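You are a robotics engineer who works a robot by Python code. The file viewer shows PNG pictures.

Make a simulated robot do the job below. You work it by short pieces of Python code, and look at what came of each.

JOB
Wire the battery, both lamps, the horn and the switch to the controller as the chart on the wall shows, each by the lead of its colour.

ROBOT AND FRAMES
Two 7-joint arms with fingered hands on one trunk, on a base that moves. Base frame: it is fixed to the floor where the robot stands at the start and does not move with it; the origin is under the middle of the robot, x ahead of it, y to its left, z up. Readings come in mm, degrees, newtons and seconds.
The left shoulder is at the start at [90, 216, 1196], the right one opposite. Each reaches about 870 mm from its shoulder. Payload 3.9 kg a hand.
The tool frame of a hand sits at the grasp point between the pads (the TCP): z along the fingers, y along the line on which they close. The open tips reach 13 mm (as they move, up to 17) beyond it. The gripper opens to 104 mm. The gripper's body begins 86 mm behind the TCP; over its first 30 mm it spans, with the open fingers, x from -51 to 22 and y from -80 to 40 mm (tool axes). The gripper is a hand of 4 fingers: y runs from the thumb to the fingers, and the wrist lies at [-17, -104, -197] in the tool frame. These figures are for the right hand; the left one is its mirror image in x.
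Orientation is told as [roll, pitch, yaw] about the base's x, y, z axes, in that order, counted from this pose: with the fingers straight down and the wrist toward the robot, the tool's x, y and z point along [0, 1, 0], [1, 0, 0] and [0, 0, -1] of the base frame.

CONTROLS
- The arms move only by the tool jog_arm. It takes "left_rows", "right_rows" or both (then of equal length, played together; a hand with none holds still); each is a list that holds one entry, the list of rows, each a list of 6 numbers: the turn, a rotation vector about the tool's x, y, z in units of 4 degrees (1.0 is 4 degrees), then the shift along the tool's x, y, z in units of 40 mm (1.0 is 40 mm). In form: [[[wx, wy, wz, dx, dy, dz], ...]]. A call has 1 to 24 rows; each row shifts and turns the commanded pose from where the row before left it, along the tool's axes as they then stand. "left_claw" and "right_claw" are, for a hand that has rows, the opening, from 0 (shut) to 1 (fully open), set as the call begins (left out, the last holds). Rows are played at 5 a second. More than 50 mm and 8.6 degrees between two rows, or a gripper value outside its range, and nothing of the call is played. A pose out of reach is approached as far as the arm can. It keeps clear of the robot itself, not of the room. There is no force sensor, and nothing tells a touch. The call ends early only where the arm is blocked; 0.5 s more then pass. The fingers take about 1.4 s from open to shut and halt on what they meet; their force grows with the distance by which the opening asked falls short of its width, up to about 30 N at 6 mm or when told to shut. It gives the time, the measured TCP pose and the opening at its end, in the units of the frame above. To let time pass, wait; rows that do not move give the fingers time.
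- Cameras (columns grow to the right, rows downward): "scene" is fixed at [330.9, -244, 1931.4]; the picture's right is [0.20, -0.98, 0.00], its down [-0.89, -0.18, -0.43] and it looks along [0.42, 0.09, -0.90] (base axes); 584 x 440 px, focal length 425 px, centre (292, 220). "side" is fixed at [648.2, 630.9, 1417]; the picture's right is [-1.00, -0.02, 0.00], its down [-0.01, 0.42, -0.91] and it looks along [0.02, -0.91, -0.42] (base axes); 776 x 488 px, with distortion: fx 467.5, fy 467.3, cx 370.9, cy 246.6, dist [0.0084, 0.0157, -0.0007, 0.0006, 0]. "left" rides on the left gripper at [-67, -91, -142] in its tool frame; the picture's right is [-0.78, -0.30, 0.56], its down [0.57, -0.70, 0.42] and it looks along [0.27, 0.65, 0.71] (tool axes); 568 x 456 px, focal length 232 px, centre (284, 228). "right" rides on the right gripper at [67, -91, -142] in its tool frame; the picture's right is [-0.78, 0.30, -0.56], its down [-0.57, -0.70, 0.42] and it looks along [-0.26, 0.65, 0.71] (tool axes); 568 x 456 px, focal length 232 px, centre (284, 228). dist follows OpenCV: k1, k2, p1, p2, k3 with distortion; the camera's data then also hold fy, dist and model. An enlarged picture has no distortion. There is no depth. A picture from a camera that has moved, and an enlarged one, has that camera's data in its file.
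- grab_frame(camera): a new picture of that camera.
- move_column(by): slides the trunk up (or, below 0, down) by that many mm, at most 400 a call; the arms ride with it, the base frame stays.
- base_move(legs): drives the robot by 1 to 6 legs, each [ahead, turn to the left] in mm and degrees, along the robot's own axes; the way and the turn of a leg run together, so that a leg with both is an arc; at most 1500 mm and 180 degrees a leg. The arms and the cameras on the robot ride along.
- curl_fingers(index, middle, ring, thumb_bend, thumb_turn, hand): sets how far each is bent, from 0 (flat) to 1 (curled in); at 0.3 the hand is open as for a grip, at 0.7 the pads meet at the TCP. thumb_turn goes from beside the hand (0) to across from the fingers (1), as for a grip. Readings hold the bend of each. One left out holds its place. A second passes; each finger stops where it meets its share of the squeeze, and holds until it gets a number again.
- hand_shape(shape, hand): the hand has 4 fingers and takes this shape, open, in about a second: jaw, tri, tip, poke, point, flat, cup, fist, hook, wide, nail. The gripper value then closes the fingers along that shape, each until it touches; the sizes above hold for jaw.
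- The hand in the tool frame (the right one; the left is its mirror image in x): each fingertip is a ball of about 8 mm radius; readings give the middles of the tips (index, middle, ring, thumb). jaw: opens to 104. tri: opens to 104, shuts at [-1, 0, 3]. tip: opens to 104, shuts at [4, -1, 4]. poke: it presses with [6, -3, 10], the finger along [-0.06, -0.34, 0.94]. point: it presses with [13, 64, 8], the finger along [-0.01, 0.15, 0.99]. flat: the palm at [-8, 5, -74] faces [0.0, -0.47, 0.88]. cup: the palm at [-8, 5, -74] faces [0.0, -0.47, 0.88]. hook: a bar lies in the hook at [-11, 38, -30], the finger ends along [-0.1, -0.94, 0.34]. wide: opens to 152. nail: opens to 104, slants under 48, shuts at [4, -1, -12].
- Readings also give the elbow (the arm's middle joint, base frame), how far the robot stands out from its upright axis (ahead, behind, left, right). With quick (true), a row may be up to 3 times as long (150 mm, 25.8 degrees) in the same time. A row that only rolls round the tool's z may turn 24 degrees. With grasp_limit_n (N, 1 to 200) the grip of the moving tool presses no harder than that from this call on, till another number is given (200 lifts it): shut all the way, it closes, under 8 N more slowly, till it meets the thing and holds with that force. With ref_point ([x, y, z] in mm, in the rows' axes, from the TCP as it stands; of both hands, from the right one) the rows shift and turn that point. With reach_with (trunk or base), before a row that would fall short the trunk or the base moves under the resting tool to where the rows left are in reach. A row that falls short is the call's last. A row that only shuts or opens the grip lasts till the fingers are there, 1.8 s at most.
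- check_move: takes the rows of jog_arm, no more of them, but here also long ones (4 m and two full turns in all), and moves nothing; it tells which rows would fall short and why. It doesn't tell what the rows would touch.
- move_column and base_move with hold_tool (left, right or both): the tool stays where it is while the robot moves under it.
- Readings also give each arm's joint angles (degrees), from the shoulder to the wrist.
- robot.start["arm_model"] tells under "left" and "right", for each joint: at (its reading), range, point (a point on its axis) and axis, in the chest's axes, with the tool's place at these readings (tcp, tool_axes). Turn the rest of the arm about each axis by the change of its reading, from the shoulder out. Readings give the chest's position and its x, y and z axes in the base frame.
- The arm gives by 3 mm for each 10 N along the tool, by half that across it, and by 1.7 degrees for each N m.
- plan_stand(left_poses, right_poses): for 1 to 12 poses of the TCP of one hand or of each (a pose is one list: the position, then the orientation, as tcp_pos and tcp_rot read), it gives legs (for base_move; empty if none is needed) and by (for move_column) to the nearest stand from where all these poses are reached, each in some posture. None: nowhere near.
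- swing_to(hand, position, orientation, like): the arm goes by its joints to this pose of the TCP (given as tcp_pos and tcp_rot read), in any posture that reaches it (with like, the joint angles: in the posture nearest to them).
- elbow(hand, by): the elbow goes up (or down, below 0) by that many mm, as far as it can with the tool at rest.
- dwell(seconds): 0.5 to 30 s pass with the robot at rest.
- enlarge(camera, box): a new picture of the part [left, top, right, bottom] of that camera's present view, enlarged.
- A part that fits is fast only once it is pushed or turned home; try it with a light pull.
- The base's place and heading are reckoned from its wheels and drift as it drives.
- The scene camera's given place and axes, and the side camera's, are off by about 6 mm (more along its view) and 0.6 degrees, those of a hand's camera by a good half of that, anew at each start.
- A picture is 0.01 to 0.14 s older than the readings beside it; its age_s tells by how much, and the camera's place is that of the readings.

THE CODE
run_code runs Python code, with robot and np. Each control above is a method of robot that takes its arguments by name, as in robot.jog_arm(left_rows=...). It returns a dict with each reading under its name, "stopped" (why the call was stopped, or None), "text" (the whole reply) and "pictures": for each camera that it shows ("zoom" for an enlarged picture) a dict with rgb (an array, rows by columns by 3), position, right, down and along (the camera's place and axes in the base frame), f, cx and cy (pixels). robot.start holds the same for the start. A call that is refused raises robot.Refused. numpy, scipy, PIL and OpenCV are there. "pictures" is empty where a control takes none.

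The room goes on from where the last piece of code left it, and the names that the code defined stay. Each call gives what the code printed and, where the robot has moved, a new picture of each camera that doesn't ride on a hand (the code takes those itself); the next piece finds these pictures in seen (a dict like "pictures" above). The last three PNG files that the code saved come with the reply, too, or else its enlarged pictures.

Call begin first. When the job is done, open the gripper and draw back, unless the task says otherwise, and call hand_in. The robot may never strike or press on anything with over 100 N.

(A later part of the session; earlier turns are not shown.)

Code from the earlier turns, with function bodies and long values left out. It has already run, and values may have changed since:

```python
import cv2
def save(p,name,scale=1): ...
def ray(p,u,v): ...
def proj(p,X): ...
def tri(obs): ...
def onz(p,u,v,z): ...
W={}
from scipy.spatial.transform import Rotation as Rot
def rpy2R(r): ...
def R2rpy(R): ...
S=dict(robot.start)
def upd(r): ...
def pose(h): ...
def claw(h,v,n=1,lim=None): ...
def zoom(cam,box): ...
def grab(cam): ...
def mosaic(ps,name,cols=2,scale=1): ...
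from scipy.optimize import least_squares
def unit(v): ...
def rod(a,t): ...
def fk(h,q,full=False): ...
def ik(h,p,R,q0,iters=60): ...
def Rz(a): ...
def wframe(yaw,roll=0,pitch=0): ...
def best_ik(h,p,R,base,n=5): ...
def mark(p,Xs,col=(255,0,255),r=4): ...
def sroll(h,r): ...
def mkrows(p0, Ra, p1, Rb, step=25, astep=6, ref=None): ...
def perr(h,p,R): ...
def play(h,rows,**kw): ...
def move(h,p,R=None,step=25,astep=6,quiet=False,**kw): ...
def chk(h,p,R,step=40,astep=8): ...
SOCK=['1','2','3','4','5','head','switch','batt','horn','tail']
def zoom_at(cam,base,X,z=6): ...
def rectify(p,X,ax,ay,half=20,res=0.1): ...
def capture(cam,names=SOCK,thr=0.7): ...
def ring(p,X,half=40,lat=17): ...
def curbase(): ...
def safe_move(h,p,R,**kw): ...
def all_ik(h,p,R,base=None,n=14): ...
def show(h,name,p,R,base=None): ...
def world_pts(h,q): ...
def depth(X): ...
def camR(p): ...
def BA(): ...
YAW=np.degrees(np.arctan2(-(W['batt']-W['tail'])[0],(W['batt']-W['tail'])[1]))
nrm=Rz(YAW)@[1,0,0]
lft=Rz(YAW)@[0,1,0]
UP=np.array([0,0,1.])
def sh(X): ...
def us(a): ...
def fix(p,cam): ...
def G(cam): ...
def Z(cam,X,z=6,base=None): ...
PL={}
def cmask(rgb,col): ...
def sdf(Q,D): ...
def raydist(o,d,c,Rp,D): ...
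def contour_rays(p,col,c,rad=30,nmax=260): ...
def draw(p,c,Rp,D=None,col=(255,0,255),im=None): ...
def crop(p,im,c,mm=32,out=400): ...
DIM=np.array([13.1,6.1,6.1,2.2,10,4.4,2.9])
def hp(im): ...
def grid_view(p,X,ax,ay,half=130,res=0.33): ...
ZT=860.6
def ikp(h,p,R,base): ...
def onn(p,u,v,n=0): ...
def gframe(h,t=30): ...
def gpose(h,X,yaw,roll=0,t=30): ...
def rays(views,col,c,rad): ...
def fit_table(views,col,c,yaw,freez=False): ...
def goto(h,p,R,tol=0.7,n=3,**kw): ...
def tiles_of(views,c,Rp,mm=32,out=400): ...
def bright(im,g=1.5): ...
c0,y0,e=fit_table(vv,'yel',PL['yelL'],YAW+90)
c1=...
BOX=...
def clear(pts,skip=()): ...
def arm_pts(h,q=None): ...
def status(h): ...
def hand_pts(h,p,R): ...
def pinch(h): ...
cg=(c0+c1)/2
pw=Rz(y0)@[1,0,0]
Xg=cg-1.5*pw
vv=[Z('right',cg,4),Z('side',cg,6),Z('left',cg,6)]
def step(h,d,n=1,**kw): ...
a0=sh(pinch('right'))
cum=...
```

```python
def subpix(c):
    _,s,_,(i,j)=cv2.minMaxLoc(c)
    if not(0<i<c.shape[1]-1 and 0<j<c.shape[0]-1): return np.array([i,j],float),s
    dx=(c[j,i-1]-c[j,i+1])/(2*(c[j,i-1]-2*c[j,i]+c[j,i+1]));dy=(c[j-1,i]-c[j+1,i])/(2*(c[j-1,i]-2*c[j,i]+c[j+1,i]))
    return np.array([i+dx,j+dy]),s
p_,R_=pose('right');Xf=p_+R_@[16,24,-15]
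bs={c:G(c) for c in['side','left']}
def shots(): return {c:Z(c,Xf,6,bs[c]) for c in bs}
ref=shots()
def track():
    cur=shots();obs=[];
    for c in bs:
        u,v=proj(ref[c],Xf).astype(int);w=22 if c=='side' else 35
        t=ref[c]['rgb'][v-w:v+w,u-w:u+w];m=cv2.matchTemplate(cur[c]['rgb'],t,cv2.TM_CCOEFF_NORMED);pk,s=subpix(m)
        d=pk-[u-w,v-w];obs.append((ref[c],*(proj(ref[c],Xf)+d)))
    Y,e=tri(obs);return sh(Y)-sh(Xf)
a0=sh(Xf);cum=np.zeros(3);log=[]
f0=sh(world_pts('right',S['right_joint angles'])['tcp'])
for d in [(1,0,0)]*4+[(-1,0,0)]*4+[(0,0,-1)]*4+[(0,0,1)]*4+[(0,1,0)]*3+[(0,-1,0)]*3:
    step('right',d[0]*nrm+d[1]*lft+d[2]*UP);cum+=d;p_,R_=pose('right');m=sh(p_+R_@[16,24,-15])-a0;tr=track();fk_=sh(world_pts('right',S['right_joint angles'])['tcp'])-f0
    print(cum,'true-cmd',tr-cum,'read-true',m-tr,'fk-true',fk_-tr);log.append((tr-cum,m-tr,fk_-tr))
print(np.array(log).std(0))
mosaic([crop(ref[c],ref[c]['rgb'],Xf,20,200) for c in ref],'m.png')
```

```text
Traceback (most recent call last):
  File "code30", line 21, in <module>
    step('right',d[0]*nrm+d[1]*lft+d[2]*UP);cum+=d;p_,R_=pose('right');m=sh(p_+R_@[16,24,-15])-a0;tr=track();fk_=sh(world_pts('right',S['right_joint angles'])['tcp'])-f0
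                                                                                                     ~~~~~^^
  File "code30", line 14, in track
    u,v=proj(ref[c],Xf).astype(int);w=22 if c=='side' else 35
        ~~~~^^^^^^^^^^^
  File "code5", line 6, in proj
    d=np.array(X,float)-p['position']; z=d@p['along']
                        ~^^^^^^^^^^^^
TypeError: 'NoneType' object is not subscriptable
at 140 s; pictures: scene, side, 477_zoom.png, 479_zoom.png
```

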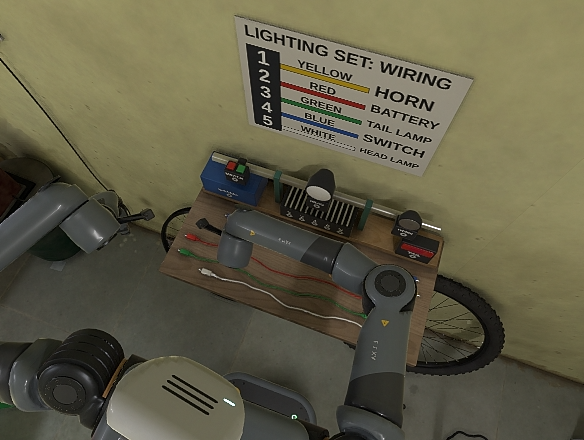

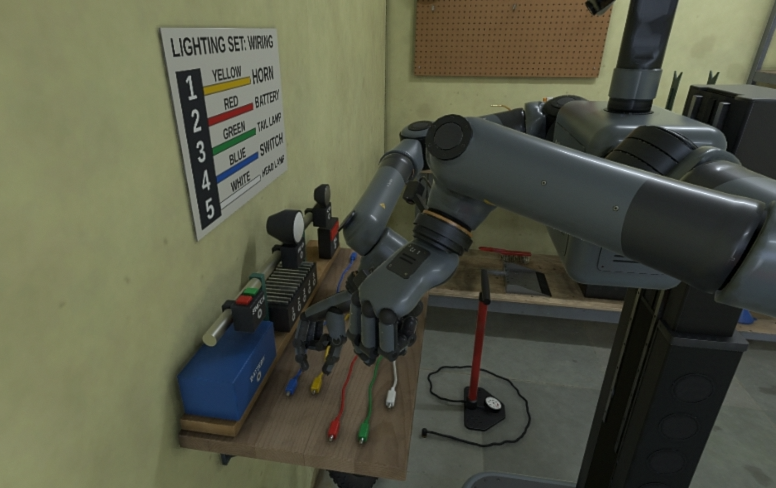

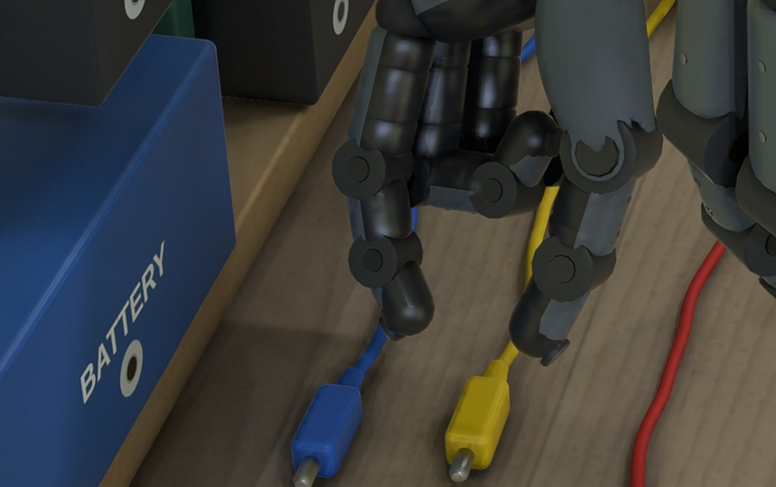

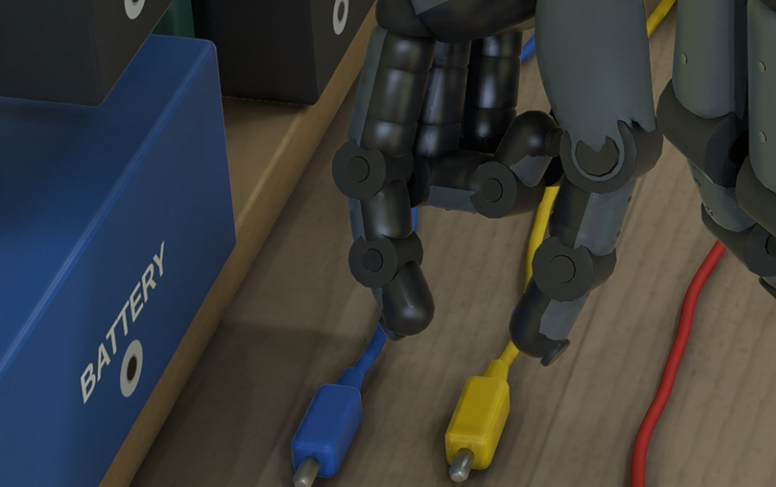

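```python
p_,R_=pose('right');Xf=p_+R_@[16,24,-15];Xb=PL['yelL']+10*lft
bs={c:G(c) for c in['side','right']}
def shots(): return {'side':Z('side',Xf,6,bs['side']),'right':Z('right',Xb,6,bs['right'])}
ref=shots()
def track():
    cur=shots();A=[];b=[]
    for c,Xc,sg,w in [('side',Xf,1,30),('right',Xb+8*lft,-1,40)]:
        u,v=proj(ref[c],Xc).astype(int)
        t=ref[c]['rgb'][v-w:v+w,u-w:u+w];m=cv2.matchTemplate(cur[c]['rgb'],t,cv2.TM_CCOEFF_NORMED);pk,s=subpix(m)
        d=pk-[u-w,v-w];J=np.array([(proj(ref[c],Xc+e)-proj(ref[c],Xc)) for e in(nrm,lft,UP)]).T*sg;k_=np.linalg.norm(J[0]);A.append(J/k_);b.append(d/k_)
    return np.linalg.lstsq(np.vstack(A),np.concatenate(b),rcond=None)[0]
a0=sh(Xf);cum=np.zeros(3);log=[]
f0=sh(world_pts('right',S['right_joint angles'])['tcp'])
for d in [(1,0,0)]*4+[(-1,0,0)]*4+[(0,0,-1)]*4+[(0,0,1)]*4+[(0,1,0)]*3+[(0,-1,0)]*3:
    step('right',d[0]*nrm+d[1]*lft+d[2]*UP);cum+=d;p_,R_=pose('right');m=sh(p_+R_@[16,24,-15])-a0;tr=track();fk_=sh(world_pts('right',S['right_joint angles'])['tcp'])-f0
    print(cum,'true-cmd',tr-cum,'read-true',m-tr,'fk-true',fk_-tr);log.append((tr-cum,m-tr,fk_-tr))
print(np.array(log).std(0))
mosaic([crop(ref['side'],ref['side']['rgb'],Xf,20,100)],'m.png')
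```

```text
[1. 0. 0.] true-cmd [ 0.41 -0.44  0.88] read-true [ 1.08 -0.71 -1.18] fk-true [-0.6  -0.32 -1.  ]
[2. 0. 0.] true-cmd [ 0.75 -0.08  0.72] read-true [ 0.97 -1.2   0.48] fk-true [ 0.15 -0.84 -1.18]
[3. 0. 0.] true-cmd [ 0.15 -0.77 -0.55] read-true [0.62 0.61 0.25] fk-true [-0.16 -0.94 -1.11]
[4. 0. 0.] true-cmd [ 1.41 -0.34  0.68] read-true [ 0.57 -1.83 -0.28] fk-true [-0.44 -0.01 -0.54]
[3. 0. 0.] true-cmd [1.22 0.47 0.57] read-true [-0.21 -0.29 -0.47] fk-true [ 0.48 -0.71 -0.58]
[2. 0. 0.] true-cmd [0.57 0.41 0.3 ] read-true [ 0.61 -0.75 -0.1 ] fk-true [ 0.05 -0.5  -0.82]
[1. 0. 0.] true-cmd [0.68 0.25 0.18] read-true [-0.32 -1.26  0.62] fk-true [ 0.52 -0.78 -0.5 ]
[0. 0. 0.] true-cmd [1.23 0.61 0.42] read-true [-0.22 -1.27  0.58] fk-true [ 0.42 -0.65 -0.85]
[ 0.  0. -1.] true-cmd [0.39 0.35 1.05] read-true [-0.33 -1.45  0.85] fk-true [-0.36 -0.28 -1.04]
[ 0.  0. -2.] true-cmd [0.63 0.34 0.63] read-true [ 0.18 -1.03  0.87] fk-true [-0.85 -0.14 -1.09]
[ 0.  0. -3.] true-cmd [1.   0.56 0.03] read-true [ 0.05 -0.06  0.35] fk-true [ 0.34 -0.89 -1.02]
[ 0.  0. -4.] true-cmd [1.08 0.74 1.39] read-true [ 0.13 -0.06  0.31] fk-true [-0.04 -0.6  -0.7 ]
[ 0.  0. -3.] true-cmd [1.27 1.07 0.89] read-true [ 0.   -0.79 -0.59] fk-true [ 0.97 -1.02 -0.56]
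[ 0.  0. -2.] true-cmd [1.88 0.21 0.78] read-true [-0.31 -1.29  0.42] fk-true [ 0.34 -0.62 -0.44]
[ 0.  0. -1.] true-cmd [ 2.27 -0.56  0.69] read-true [ 1.2  -1.05  0.31] fk-true [ 0.1  -0.58 -0.4 ]
[0. 0. 0.] true-cmd [ 2.31 -0.37  0.74] read-true [ 0.59 -0.12  0.66] fk-true [ 0.28 -0.44 -0.18]
[0. 1. 0.] true-cmd [ 1.11 -0.72  0.58] read-true [ 0.46 -0.66  0.22] fk-true [ 0.01 -0.29 -0.08]
[0. 2. 0.] true-cmd [ 1.91 -0.37  0.31] read-true [-0.52 -0.82  0.29] fk-true [ 0.33 -0.53 -0.41]
[0. 3. 0.] true-cmd [-0.17 -0.19  0.65] read-true [ 0.62 -1.03  0.85] fk-true [-0.25  0.19 -0.18]
[0. 2. 0.] true-cmd [ 0.62 -0.17  0.7 ] read-true [ 1.66 -0.79  1.1 ] fk-true [-0.44 -0.45 -0.74]
[0. 1. 0.] true-cmd [0.46 0.79 0.54] read-true [ 1.61 -0.78  1.16] fk-true [-0.29 -0.42 -0.59]
[0. 0. 0.] true-cmd [ 0.33 -0.33  0.37] read-true [ 1.51 -1.22 -0.17] fk-true [ 0.33 -0.77 -0.38]
[[0.66 0.51 0.38]
 [0.65 0.54 0.56]
 [0.42 0.3  0.32]]
at 151 s; pictures: scene, side, m.png
```

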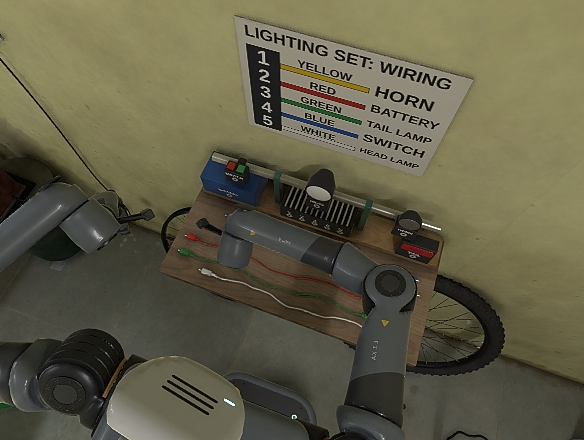

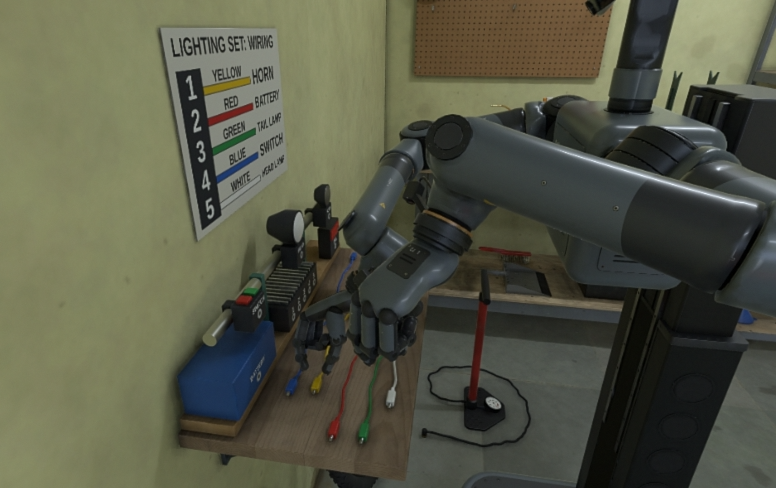

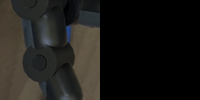

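```python
CMD={}
def reset_cmd(h): p,R=pose(h);CMD[h]=[p,R,0.8,0.04]
for h in['left','right']: reset_cmd(h)
def mv(h,p,R=None,free=True,step=25,astep=6,**kw):
    p0,Ra,vp,vr=CMD[h];R=Ra if R is None else R;p=np.array(p,float)
    r=play(h,mkrows(p0,Ra,p,R,step,astep),**kw)
    if r.get('stopped'): reset_cmd(h);return r
    dist=np.linalg.norm(p-p0);vp+=0.02+(dist*np.radians(np.sqrt(vr)))**2+(dist*0.003)**2;vr+=0.001
    if free:
        e,a=perr(h,p,R)
        if np.linalg.norm(e)>6: print('LARGE ERR',e,a)
        k_=vp/(vp+0.6);kr=vr/(vr+0.04);p=p-k_*e;R=Rot.from_rotvec(-kr*np.radians(a)).as_matrix()@R;vp*=1-k_;vr*=1-kr
    CMD[h]=[p,R,vp,vr];return r
def go(h,p,R,check=True,**kw):
    if check:
        p0,Ra=CMD[h][:2];rows=mkrows(p0,Ra,np.array(p,float),R,40,8)
        if len(rows)>24: rows=mkrows(p0,Ra,np.array(p,float),R,80,16)
        t=robot.check_move(**{h+'_rows':[rows]})['text']
        if not t.startswith('every row is in reach'): raise RuntimeError('reach: '+t.split('\n')[0])
        worst=min(clear(hand_pts(h,p0+(np.array(p)-p0)*s,Ra@Rot.from_rotvec(s*Rot.from_matrix(Ra.T@R).as_rotvec()).as_matrix())) for s in np.linspace(0,1,12))
        if worst[0]<2: raise RuntimeError(f'clearance {worst}')
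    r=mv(h,p,R,**kw)
    if r.get('stopped'): raise RuntimeError('stopped '+str(r['stopped']))
    return r
def rel(h,d,free=True,step=25,**kw):  # d in shelf axes
    return mv(h,CMD[h][0]+d[0]*nrm+d[1]*lft+d[2]*UP,CMD[h][1],free,step,**kw)
def info(h): print(h,'pinch',sh(pinch(h)),'cmd-meas',(sh(CMD[h][0])-sh(pose(h)[0])).round(1),'q',np.round(S[h+'_joint angles']).astype(int),'arm',clear(arm_pts(h)),'gap',S[h+'_finger_gap'],S[h+'_fingertips'][0],S[h+'_fingertips'][3])
v=[Z('side',cg,6),Z('right',cg,6)];c1,y1,e=fit_table(v,'yel',cg,y0);print(sh(c1),y1-YAW,e)
def descend(h,c,yaw,back=1.5,zp=9.4,lat=0):
    X_=c-back*(Rz(yaw)@[1,0,0])+lat*(Rz(yaw)@[0,1,0]);X_[2]=ZT+zp
    for dz in(22,16,11,7): go(h,*gpose(h,X_+[0,0,dz],yaw),check=dz==22,step=10)
    info(h)
    mv(h,*gpose(h,X_,yaw),free=False,step=2.5);info(h)
descend('right',c1,y1)
claw('right',0,1,lim=20);claw('right',0,2);info('right')
va=[Z('right',c1,4),Z('side',c1,6)]
rel('right',[0,0,4],free=False,step=2);rel('right',[0,0,21],step=6);info('right')
X_=pinch('right');vb=[Z('right',X_,4),Z('side',X_,6)]
mosaic([bright(crop(v,v['rgb'],c1,35,450)) for v in va]+[bright(crop(v,v['rgb'],X_,35,450)) for v in vb],'m.png',4)
```

```text
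[-86.75 216.43 866.62] 91.35812482740872 0.2159841011190462
right pinch [-85.18 215.56 876.21] cmd-meas [-1.2 -0.5  0.6] q [  79   17  -86   82 -140   59  -57] arm (140.6, 'fore', 'table') gap 22.4 [7.7, 18.3, 3.8] [1.2, -20.3, 2.7]
right pinch [-85.36 215.53 871.11] cmd-meas [-1.3 -0.6 -1.1] q [  78   16  -86   81 -140   58  -57] arm (135.3, 'fore', 'table') gap 22.4 [7.7, 18.3, 3.8] [1.2, -20.3, 2.7]
right pinch [-85.62 215.99 870.21] cmd-meas [-1.1 -1.1 -0.2] q [  78   16  -86   81 -140   58  -57] arm (135.4, 'fore', 'table') gap 10.9 [7.3, 11.4, 3.8] [-0.7, -11.0, 1.5]
right pinch [-87.62 215.9  893.52] cmd-meas [ 0.7 -0.7  1.1] q [  80   18  -84   83 -138   60  -57] arm (156.8, 'fore', 'lamp') gap 11.0 [7.3, 11.4, 3.8] [0.5, -13.0, 2.1]
at 159 s; pictures: scene, side, m.png
```

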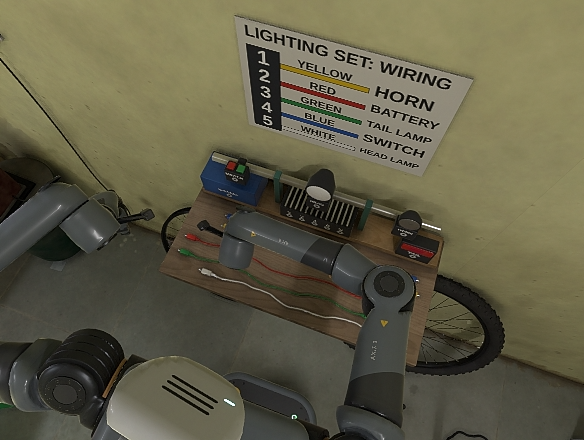

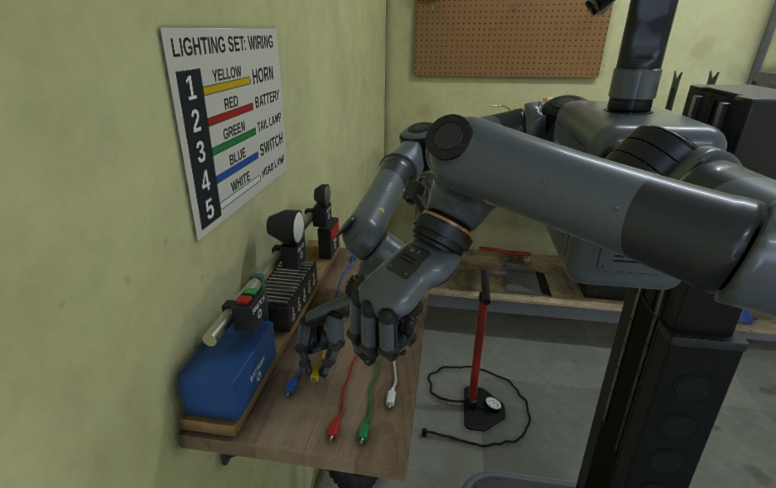

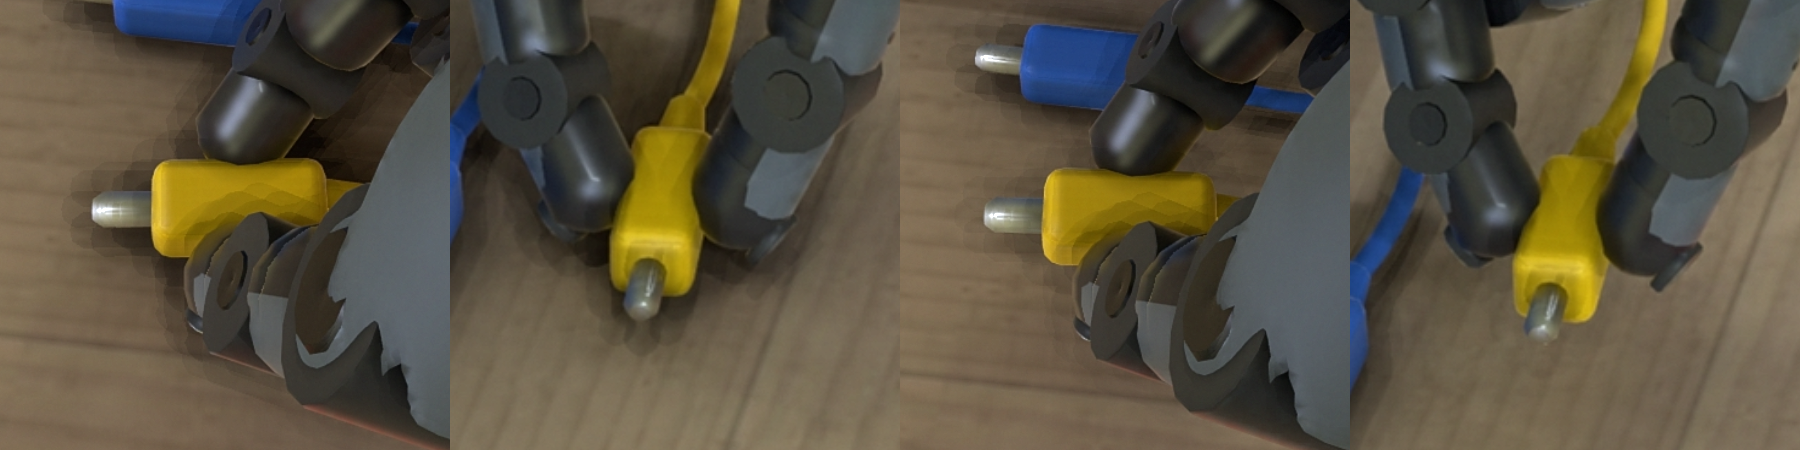

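```python
def fit6(views,col,c,Rp,ns=(1.5,0.35),rad=(24,21),free_off=0.0):
    views=[v for v in views if v is not None];c=np.array(c,float)
    for fs,rd in zip(ns,rad):
        rs=[contour_rays(v,col,c,rd) for v in views];use=[i for i,r in enumerate(rs) if r];rs=[rs[i] for i in use]
        o=np.vstack([r[0] for r in rs]);d=np.vstack([r[1] for r in rs]);vi=np.concatenate([[i]*len(r[0]) for i,r in enumerate(rs)])
        mov=np.array([1.0 if views[i]['cam'] in('left','right') else 0.25 for i in use])*free_off
        def f(x):
            off=x[6:].reshape(-1,3)*mov[:,None]
            e=raydist(o+off[vi],d,c+x[:3],Rot.from_rotvec(np.radians(x[3:6])).as_matrix()@Rp,DIM)[0]
            e=np.sign(e)*fs*np.sqrt(np.log1p((e/fs)**2))*np.where(e<0,0.7,1)
            return np.r_[e,x[6:]*0.5,x[3:6]*0.01]
        s=least_squares(f,np.zeros(6+3*len(rs)),x_scale=[1,1,1,4,4,4]+[1]*3*len(rs),max_nfev=40)
        c=c+s.x[:3];Rp=Rot.from_rotvec(np.radians(s.x[3:6])).as_matrix()@Rp
    offs={use[i]:s.x[6+3*i:9+3*i]*mov[i] for i in range(len(rs))}
    for i,v in enumerate(views): v['off']=offs.get(i,np.zeros(3))
    return c,Rp,float(np.median(np.abs(s.fun[:len(o)])))
def ang(Rp):
    a=Rp[:,0];return np.array([np.degrees(np.arctan2(a@lft,a@nrm)),np.degrees(np.arcsin(a[2]))])
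def tiles_of(views,c,Rp,mm=32,out=400,extra=None):
    T_=[]
    for v in views:
        if v is None: continue
        o=v.get('off',np.zeros(3));im=draw(v,c-o,Rp,im=bright(v['rgb'],1.4))
        if extra is not None:
            pts=np.array([proj(v,extra-o+3.2*(np.cos(a)*lft+np.sin(a)*UP))-0.5 for a in np.linspace(0,2*np.pi,24)]);cv2.polylines(im,[(pts*16).astype('i4')],True,(0,255,255),1,cv2.LINE_AA,4)
        T_.append(crop(v,im,c+Rp@[8,0,0],mm,out))
    return T_
HELD={}
def set_held(h,c,Rp): p,R=CMD[h][:2];HELD[h]=(R.T@(c-p),R.T@Rp)
def held(h): p,R=CMD[h][:2];return p+R@HELD[h][0],R@HELD[h][1]
def held_target(h,tip,roll,yaw=0,pitch=0):
    # hand pose that puts the pin's tip at tip, the plug along the socket axis, the hand rolled by roll
    ct,Rt=HELD[h];a=Rt[:,0];Gf=gframe(h)[1];d=unit(Gf[:,2]-a*(a@Gf[:,2]));F=np.c_[a,np.cross(d,a),d]
    R=wframe(YAW+yaw,sroll(h,roll),pitch)@F.T
    return np.array(tip)-R@(ct+23*a),R
c,Rp,e=fit6(vb,'yel',X_+[0,0,-3]+1.5*lft,Rz(y1),free_off=0.7);print(sh(c),ang(Rp),e,[v['off'] for v in vb])
set_held('right',c,Rp);cg_,Gf=gframe('right');print('in grasp frame',Gf.T@(HELD['right'][0]-cg_),Gf.T@HELD['right'][1][:,0])
tl=tiles_of(vb,c,Rp)
rel('right',[-5,0,25],step=10)
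go('right',*held_target('right',us([-75,170,930]),5,yaw=50),step=12,astep=4)
go('right',*held_target('right',us([-45,100,915]),15,yaw=10),step=12,astep=4)
go('right',*held_target('right',W['1']-25*nrm,20),step=10,astep=3);info('right')
c,Rp=held('right');vv=[Z('right',c+8*nrm,4),Z('side',c+8*nrm,6),Z('scene',c+8*nrm,6)]
tl+=tiles_of(vv,c,Rp,45,extra=W['1'])
mosaic(tl,'m.png',3)
```

```text
[-87.18 215.5  891.84] [88.38 -8.01] 0.276186009020141 [array([-0.74,  0.06, -0.15]), array([ 0.05, -0.  ,  0.01])]
in grasp frame [ 0.31 -0.22  2.77] [0.99 0.05 0.14]
right pinch [-48.53  70.29 902.79] cmd-meas [-0.1  0.5  1.1] q [  74   19  -75   80 -131   97   15] arm (131.1, 'fore', 'lamp') gap 10.6 [7.3, 11.4, 3.8] [0.9, -12.0, 3.0]
at 166 s; pictures: scene, side, m.png
```

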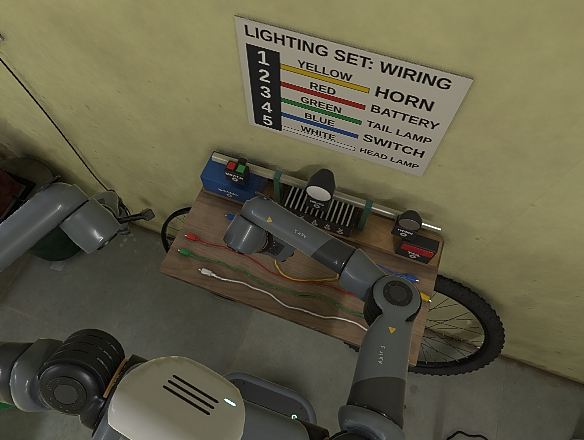

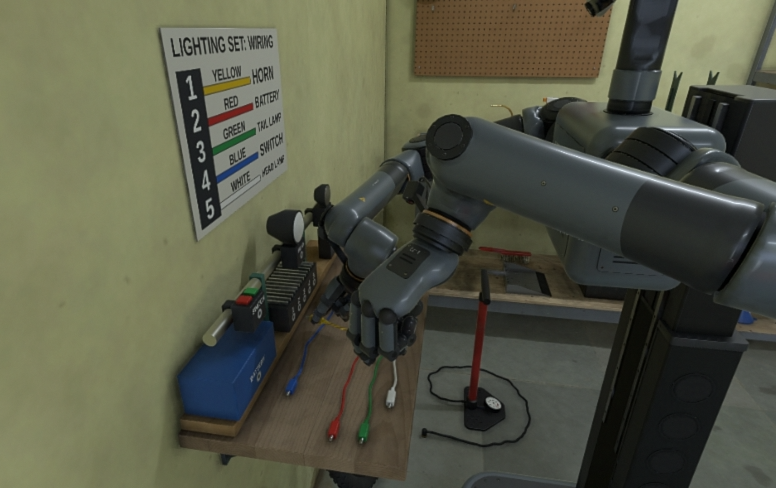

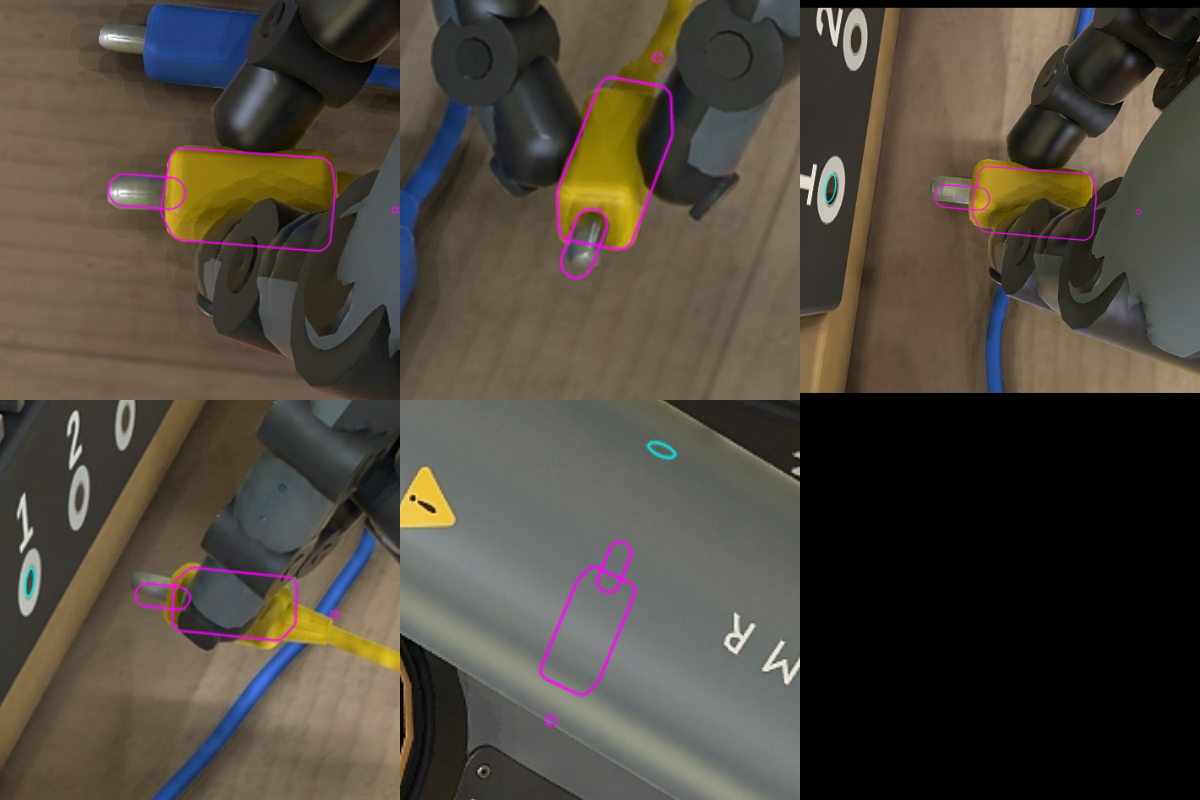

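```python
a=zoom('scene',[340,230,460,340])
ms=[]
for v in [vb[1],vv[0],vv[1]]:
    m=cmask(v['rgb'],'yel');im=bright(v['rgb'],1.3);cs,_=cv2.findContours(m,cv2.RETR_EXTERNAL,cv2.CHAIN_APPROX_NONE);cv2.drawContours(im,cs,-1,(255,0,255),1)
    ms.append(crop(v,im,X_ if v is vb[1] else c,30,440))
mosaic([a]+ms,'m.png',2)
```

```text
at 167 s; pictures: m.png
```

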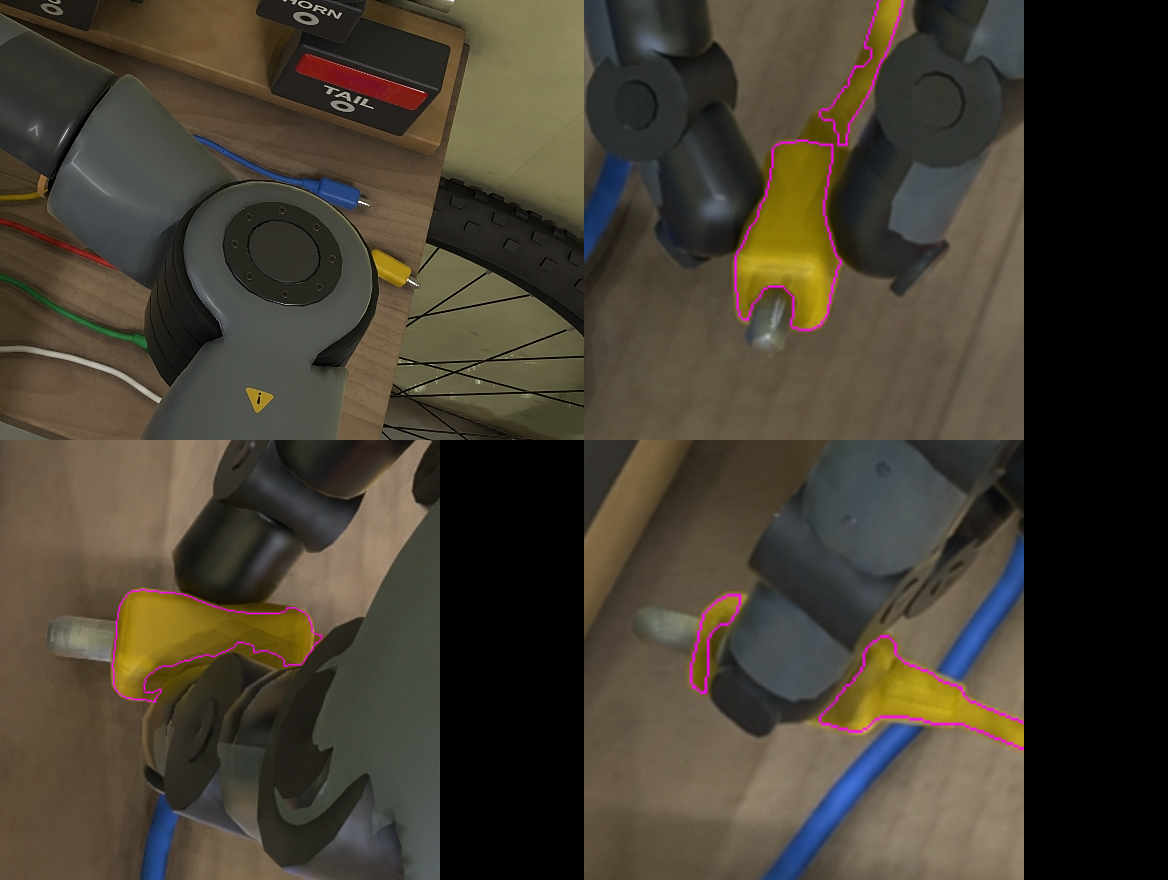

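```python
def cmask(rgb,col):
    hsv=cv2.cvtColor(cv2.GaussianBlur(rgb,(0,0),0.8),cv2.COLOR_RGB2HSV).astype(int);H,Sa,V=hsv[...,0],hsv[...,1],hsv[...,2]
    if col=='blue': m=(H>100)&(H<125)&(Sa>115)&(V>22)
    if col=='yel': m=(H>17)&(H<32)&(Sa>175)&(V>32)
    if col=='red': m=((H<6)|(H>172))&(Sa>160)&(V>28)
    if col=='grn': m=(H>50)&(H<85)&(Sa>120)&(V>18)
    if col=='wht': m=(Sa<50)&(V>90)
    m=cv2.morphologyEx(m.astype('u1'),cv2.MORPH_CLOSE,np.ones((5,5),'u1'));return cv2.morphologyEx(m,cv2.MORPH_OPEN,np.ones((3,3),'u1'))
def contour_rays(p,col,c,rad=30,nmax=260):
    m=cmask(p['rgb'],col);cs,_=cv2.findContours(m,cv2.RETR_EXTERNAL,cv2.CHAIN_APPROX_NONE)
    cs=[k_[:,0] for k_ in cs if len(k_)>25]
    if not cs: return None
    pts=np.vstack(cs).astype(float);hh,w=m.shape
    pts=pts[(pts[:,0]>8)&(pts[:,0]<w-9)&(pts[:,1]>8)&(pts[:,1]<hh-9)]
    mb=cv2.GaussianBlur(m.astype('f4'),(0,0),2);gy,gx=np.gradient(mb);ii=pts.astype(int);nn=-np.c_[gx[ii[:,1],ii[:,0]],gy[ii[:,1],ii[:,0]]];nn/=np.linalg.norm(nn,axis=1,keepdims=True)+1e-9
    sm=cv2.GaussianBlur(p['rgb'],(0,0),1.0).astype(float);oo=np.round(pts+5*nn).astype(int);q=sm[oo[:,1],oo[:,0]]
    grey=(q.max(1)-q.min(1))<0.22*q.max(1)+3
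    pts=pts+0.5+0.3*nn
    d=p['along']+np.outer((pts[:,0]-p['cx'])/p['f'],p['right'])+np.outer((pts[:,1]-p['cy'])/p['f'],p['down']);d/=np.linalg.norm(d,axis=1,keepdims=True)
    v=c-p['position'];keep=(np.linalg.norm(np.cross(d,v),axis=1)<rad)&(~grey|p.get('keepgrey',False))
    idx=np.where(keep)[0]
    if len(idx)<8: return None
    idx=idx[np.linspace(0,len(idx)-1,min(nmax,len(idx))).astype(int)];p['pts']=pts[idx]
    return np.tile(p['position'],(len(idx),1)),d[idx],pts[idx]
def tiles_of(views,c,Rp,mm=32,out=400,extra=None):
    T_=[]
    for v in views:
        if v is None: continue
        o=v.get('off',np.zeros(3));im=bright(v['rgb'],1.4)
        for u,w in v.get('pts',[]): im[int(w),int(u)]=(0,255,0)
        im=draw(v,c-o,Rp,im=im)
        if extra is not None:
            pts=np.array([proj(v,extra-o+3.2*(np.cos(a)*lft+np.sin(a)*UP))-0.5 for a in np.linspace(0,2*np.pi,24)]);cv2.polylines(im,[(pts*16).astype('i4')],True,(0,255,255),1,cv2.LINE_AA,4)
        T_.append(crop(v,im,c+Rp@[4,0,0],mm,out))
    return T_
def resect(v,names,thr=0.7):
    # shift of a hand camera picture, across its view, from the socket rings in it
    A=[];b=[]
    for n in names:
        u=proj(v,W[n])
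        if not(25<u[0]<v['rgb'].shape[1]-25 and 25<u[1]<v['rgb'].shape[0]-25): continue
        uv,s,_,ab=ring(v,W[n],24,8)
        if s>thr:
            o,d=ray(v,*uv);M=np.eye(3)-np.outer(d,d);A.append(M);b.append(M@(W[n]-o))
    if not A: return None
    A.append(np.eye(3)*0.15);b.append(np.zeros(3))
    dv=np.linalg.lstsq(np.vstack(A),np.concatenate(b),rcond=None)[0];v['position']=v['position']+dv;return dv
c2,Rp2,e=fit6(vb,'yel',X_+[0,0,-3]+1.5*lft,Rz(y1),rad=(26,24),free_off=0.7);print(sh(c2),ang(Rp2),e,[v['off'] for v in vb]);tl=tiles_of(vb,c2,Rp2,28)
c,Rp=held('right');vv=[Z('right',c+16*nrm,3),Z('side',c+8*nrm,6)]
print('resect',resect(vv[0],['1','2']))
c,Rp,e=fit6(vv,'yel',c,Rp,rad=(26,24));print(sh(c),ang(Rp),e,'tip',sh(c+23*Rp[:,0])-sh(W['1']))
tl+=tiles_of(vv,c,Rp,28)
mosaic(tl,'m.png',4)
```

```text
[-86.89 215.48 892.29] [ 89.72 -11.17] 0.15671147975257915 [array([-0.72,  0.28, -0.47]), array([ 0.04, -0.02,  0.03])]
resect [-0.08 -0.32  0.28]
[-46.48  70.98 899.94] [-1.79  9.08] 0.15244469885198098 tip [-23.75  -1.8    1.78]
at 167 s; pictures: m.png
```

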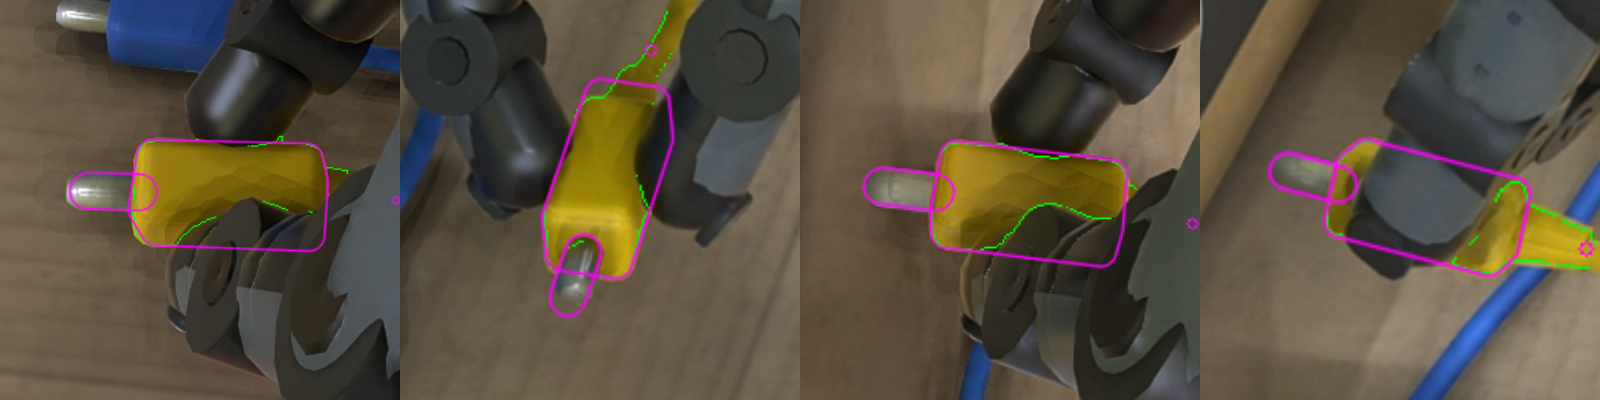

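```python
def look(h,col,sock,cams,rings=None):
    c,Rp=held(h);vv=[]
    for cam in cams:
        v=Z(cam,c+10*nrm,3 if cam==h else (6 if cam in('side','scene') else 3.5))
        if v is None: continue
        if cam in('left','right'):
            dv=resect(v,rings or SOCK)
            v['res']=dv
        vv.append(v)
    c,Rp,e=fit6(vv,col,c,Rp,rad=(26,24),free_off=0.3)
    print('  tip-socket',sh(c+23*Rp[:,0])-sh(W[sock]),'yaw,pitch',ang(Rp),'fit',round(e,2),'resect',[v.get('res') for v in vv if 'res' in v])
    return c,Rp,vv
set_held('right',c,Rp)
go('right',*held_target('right',W['1']-10*nrm,20),step=6,astep=2)
c,Rp,vv=look('right','yel','1',['right','side']);set_held('right',c,Rp)
go('right',*held_target('right',W['1']-3*nrm,20),step=3,astep=2,free=False)
c,Rp,vv=look('right','yel','1',['right','side']);info('right');status('right')
mosaic(tiles_of(vv,c,Rp,30,550,extra=W['1']),'m.png',2)
```

```text
tip-socket [-10.66   1.48   0.96] yaw,pitch [2.87 0.87] fit 0.16 resect [array([ 0.47, -1.17,  0.93])]
  tip-socket [-2.59 -0.1  -0.1 ] yaw,pitch [0.37 0.69] fit 0.15 resect [array([-0.3 ,  0.41,  0.09])]
right pinch [-27.28  72.61 905.11] cmd-meas [ 0.2 -1.1  0.4] q [  75   16  -71   67 -124   97    4] arm (86.5, 'fore', 'lamp') gap 10.4 [7.3, 11.4, 3.8] [-0.5, -12.0, 3.3]
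right elbow [-226. -198. 1165.] arm clear (86.5, 'fore', 'lamp') hand clear (38.7, 'thumb', 'ctrl')
at 169 s; pictures: scene, side, m.png
```

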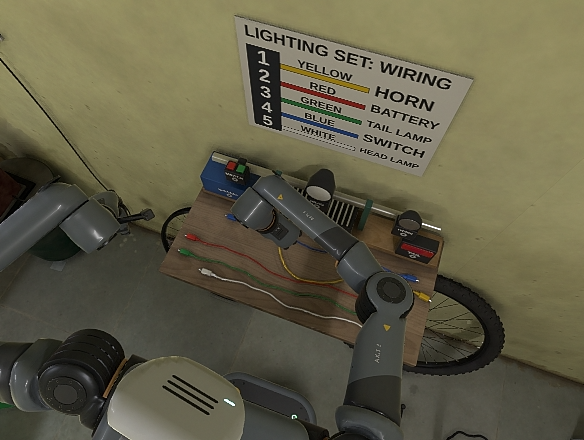

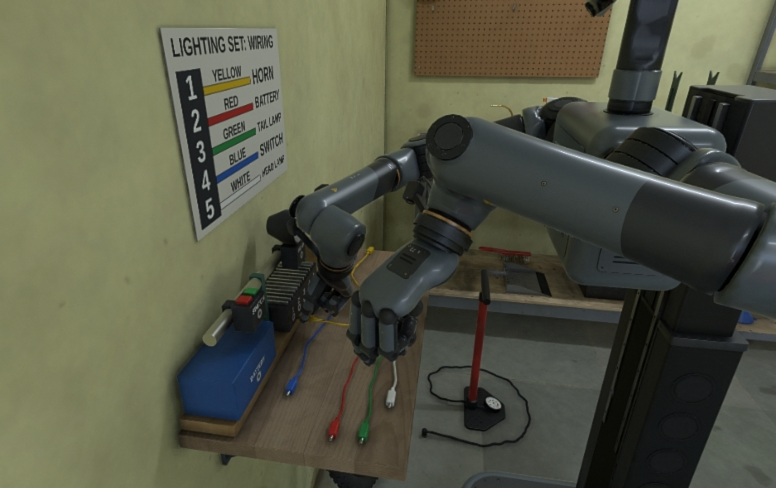

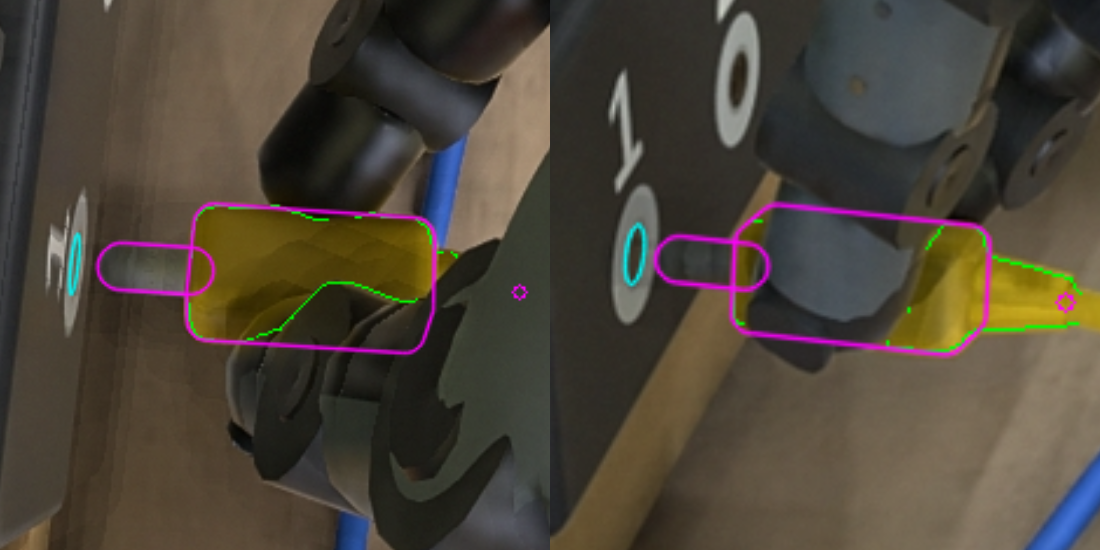

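```python
set_held('right',c,Rp);tl=[]
def push(h,col,sock,cams,d,ph=True):
    rel(h,[d,0,0],free=False,step=1.5)
    exp=sh(held(h)[0]+23*held(h)[1][:,0])-sh(W[sock]);c,Rp,vv=look(h,col,sock,cams)
    got=sh(c+23*Rp[:,0])-sh(W[sock]);print('   commanded depth',exp[0].round(1),'seen',got[0].round(1),'hand lag',(sh(CMD[h][0])-sh(pose(h)[0])).round(1),'gap',S[h+'_finger_gap'])
    return c,Rp,vv,exp[0],got[0]
for d in [5,4,3.5]:
    c,Rp,vv,ex,got=push('right','yel','1',['right','side'],d)
    if ex-got>3: break
mosaic(tiles_of(vv,c,Rp,30,550,extra=W['1']),'m.png',2)
```

```text
tip-socket [1.   0.   0.59] yaw,pitch [1.15 1.12] fit 0.13 resect [array([ 0.09,  0.36, -0.22])]
   commanded depth 2.4 seen 1.0 hand lag [ 1.4 -0.7 -0.2] gap 10.4
  tip-socket [2.98 0.01 0.76] yaw,pitch [2.94 0.31] fit 0.15 resect [array([0.11, 0.32, 0.1 ])]
   commanded depth 6.4 seen 3.0 hand lag [ 0.9 -0.8 -1.6] gap 9.4
at 171 s; pictures: scene, side, m.png
```

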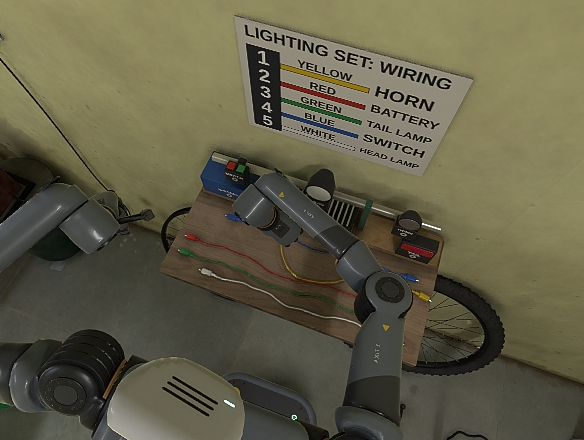

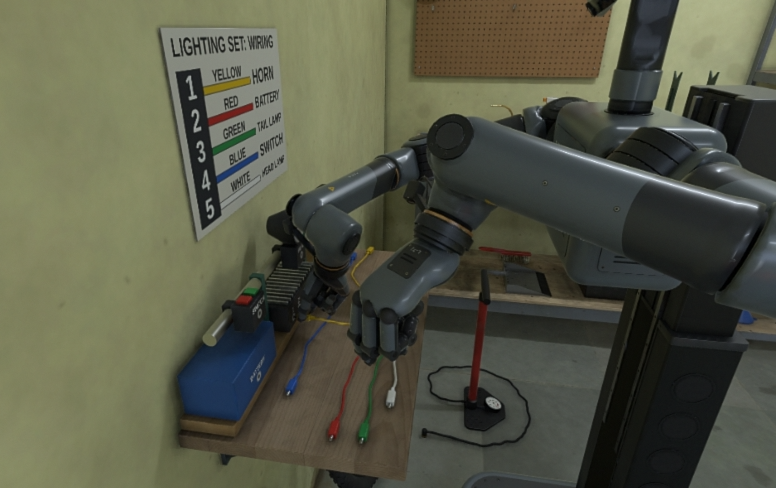

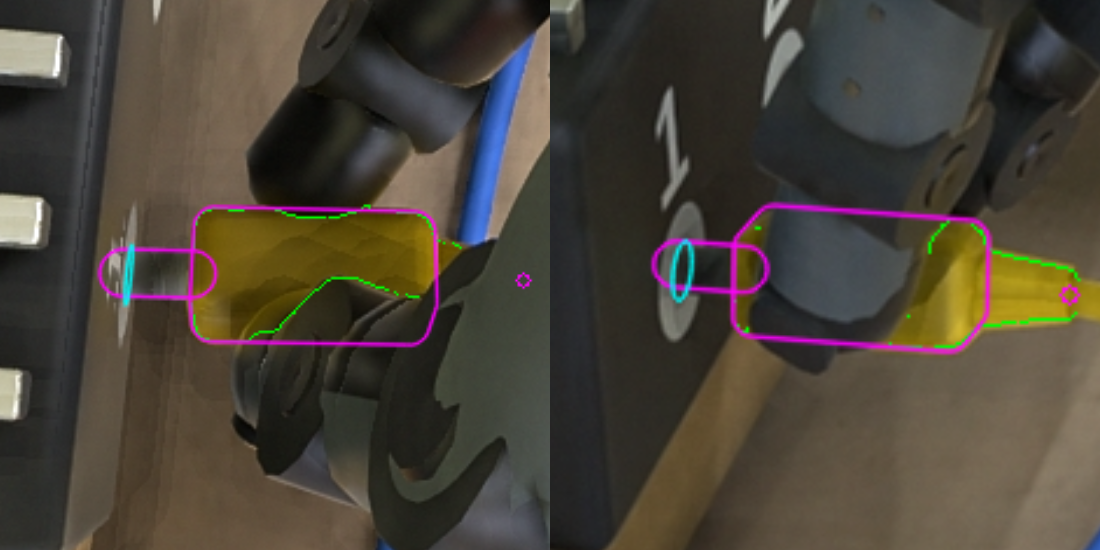

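```python
claw('right',0,3,lim=40);info('right')
rel('right',[0,0,-0.5],free=False)
def look(h,col,sock,cams,rings=None,init=None):
    c,Rp=held(h) if init is None else init;vv=[]
    for cam in cams:
        v=Z(cam,c+10*nrm,3 if cam==h else (6 if cam in('side','scene') else 3.5))
        if v is None: continue
        if cam in('left','right'):
            v['res']=resect(v,rings or SOCK)
        vv.append(v)
    c,Rp,e=fit6(vv,col,c,Rp,rad=(26,24),free_off=0.3)
    print('  tip-socket',sh(c+23*Rp[:,0])-sh(W[sock]),'yaw,pitch',ang(Rp),'fit',round(e,2),'resect',[v.get('res') for v in vv if 'res' in v])
    return c,Rp,vv
def push(h,col,sock,cams,d,init):
    rel(h,[d,0,0],free=False,step=1.5)
    exp=sh(held(h)[0]+23*held(h)[1][:,0])-sh(W[sock]);c,Rp,vv=look(h,col,sock,cams,init=(init[0]+0.5*d*nrm,init[1]))
    got=sh(c+23*Rp[:,0])-sh(W[sock]);print('   commanded depth',exp[0].round(1),'seen',got[0].round(1),'hand lag',(sh(CMD[h][0])-sh(pose(h)[0])).round(1),'gap',S[h+'_finger_gap'],S[h+'_fingertips'][0],S[h+'_fingertips'][3])
    return c,Rp,vv,exp[0],got[0]
tl=[]
for d in [2,2,2]:
    c,Rp,vv,ex,got=push('right','yel','1',['right','side'],d,(c,Rp));tl+=tiles_of(vv,c,Rp,30,400,extra=W['1'])
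    if ex-got>6: break
mosaic(tl[0::2]+tl[1::2],'m.png',len(tl)//2)
```

```text
right pinch [-19.07  70.35 905.6 ] cmd-meas [ 1.   1.2 -0.1] q [  76   16  -71   65 -124   97    3] arm (79.3, 'fore', 'lamp') gap 8.0 [8.3, 10.9, 4.0] [-2.7, -8.9, 0.4]
  tip-socket [3.26 0.26 0.18] yaw,pitch [6.12 2.19] fit 0.15 resect [array([ 0.08, -1.05,  0.28])]
   commanded depth 8.4 seen 3.3 hand lag [ 2.5  0.6 -1.1] gap 8.1 [8.3, 10.9, 4.0] [-1.2, -9.5, 1.5]
  tip-socket [3.91 0.1  0.26] yaw,pitch [6.29 0.08] fit 0.18 resect [array([ 0.58, -0.19,  0.07])]
   commanded depth 10.4 seen 3.9 hand lag [ 2.2 -0.3 -2. ] gap 8.1 [8.0, 11.9, 3.9] [-1.4, -9.0, 2.6]
at 174 s; pictures: scene, side, m.png
```

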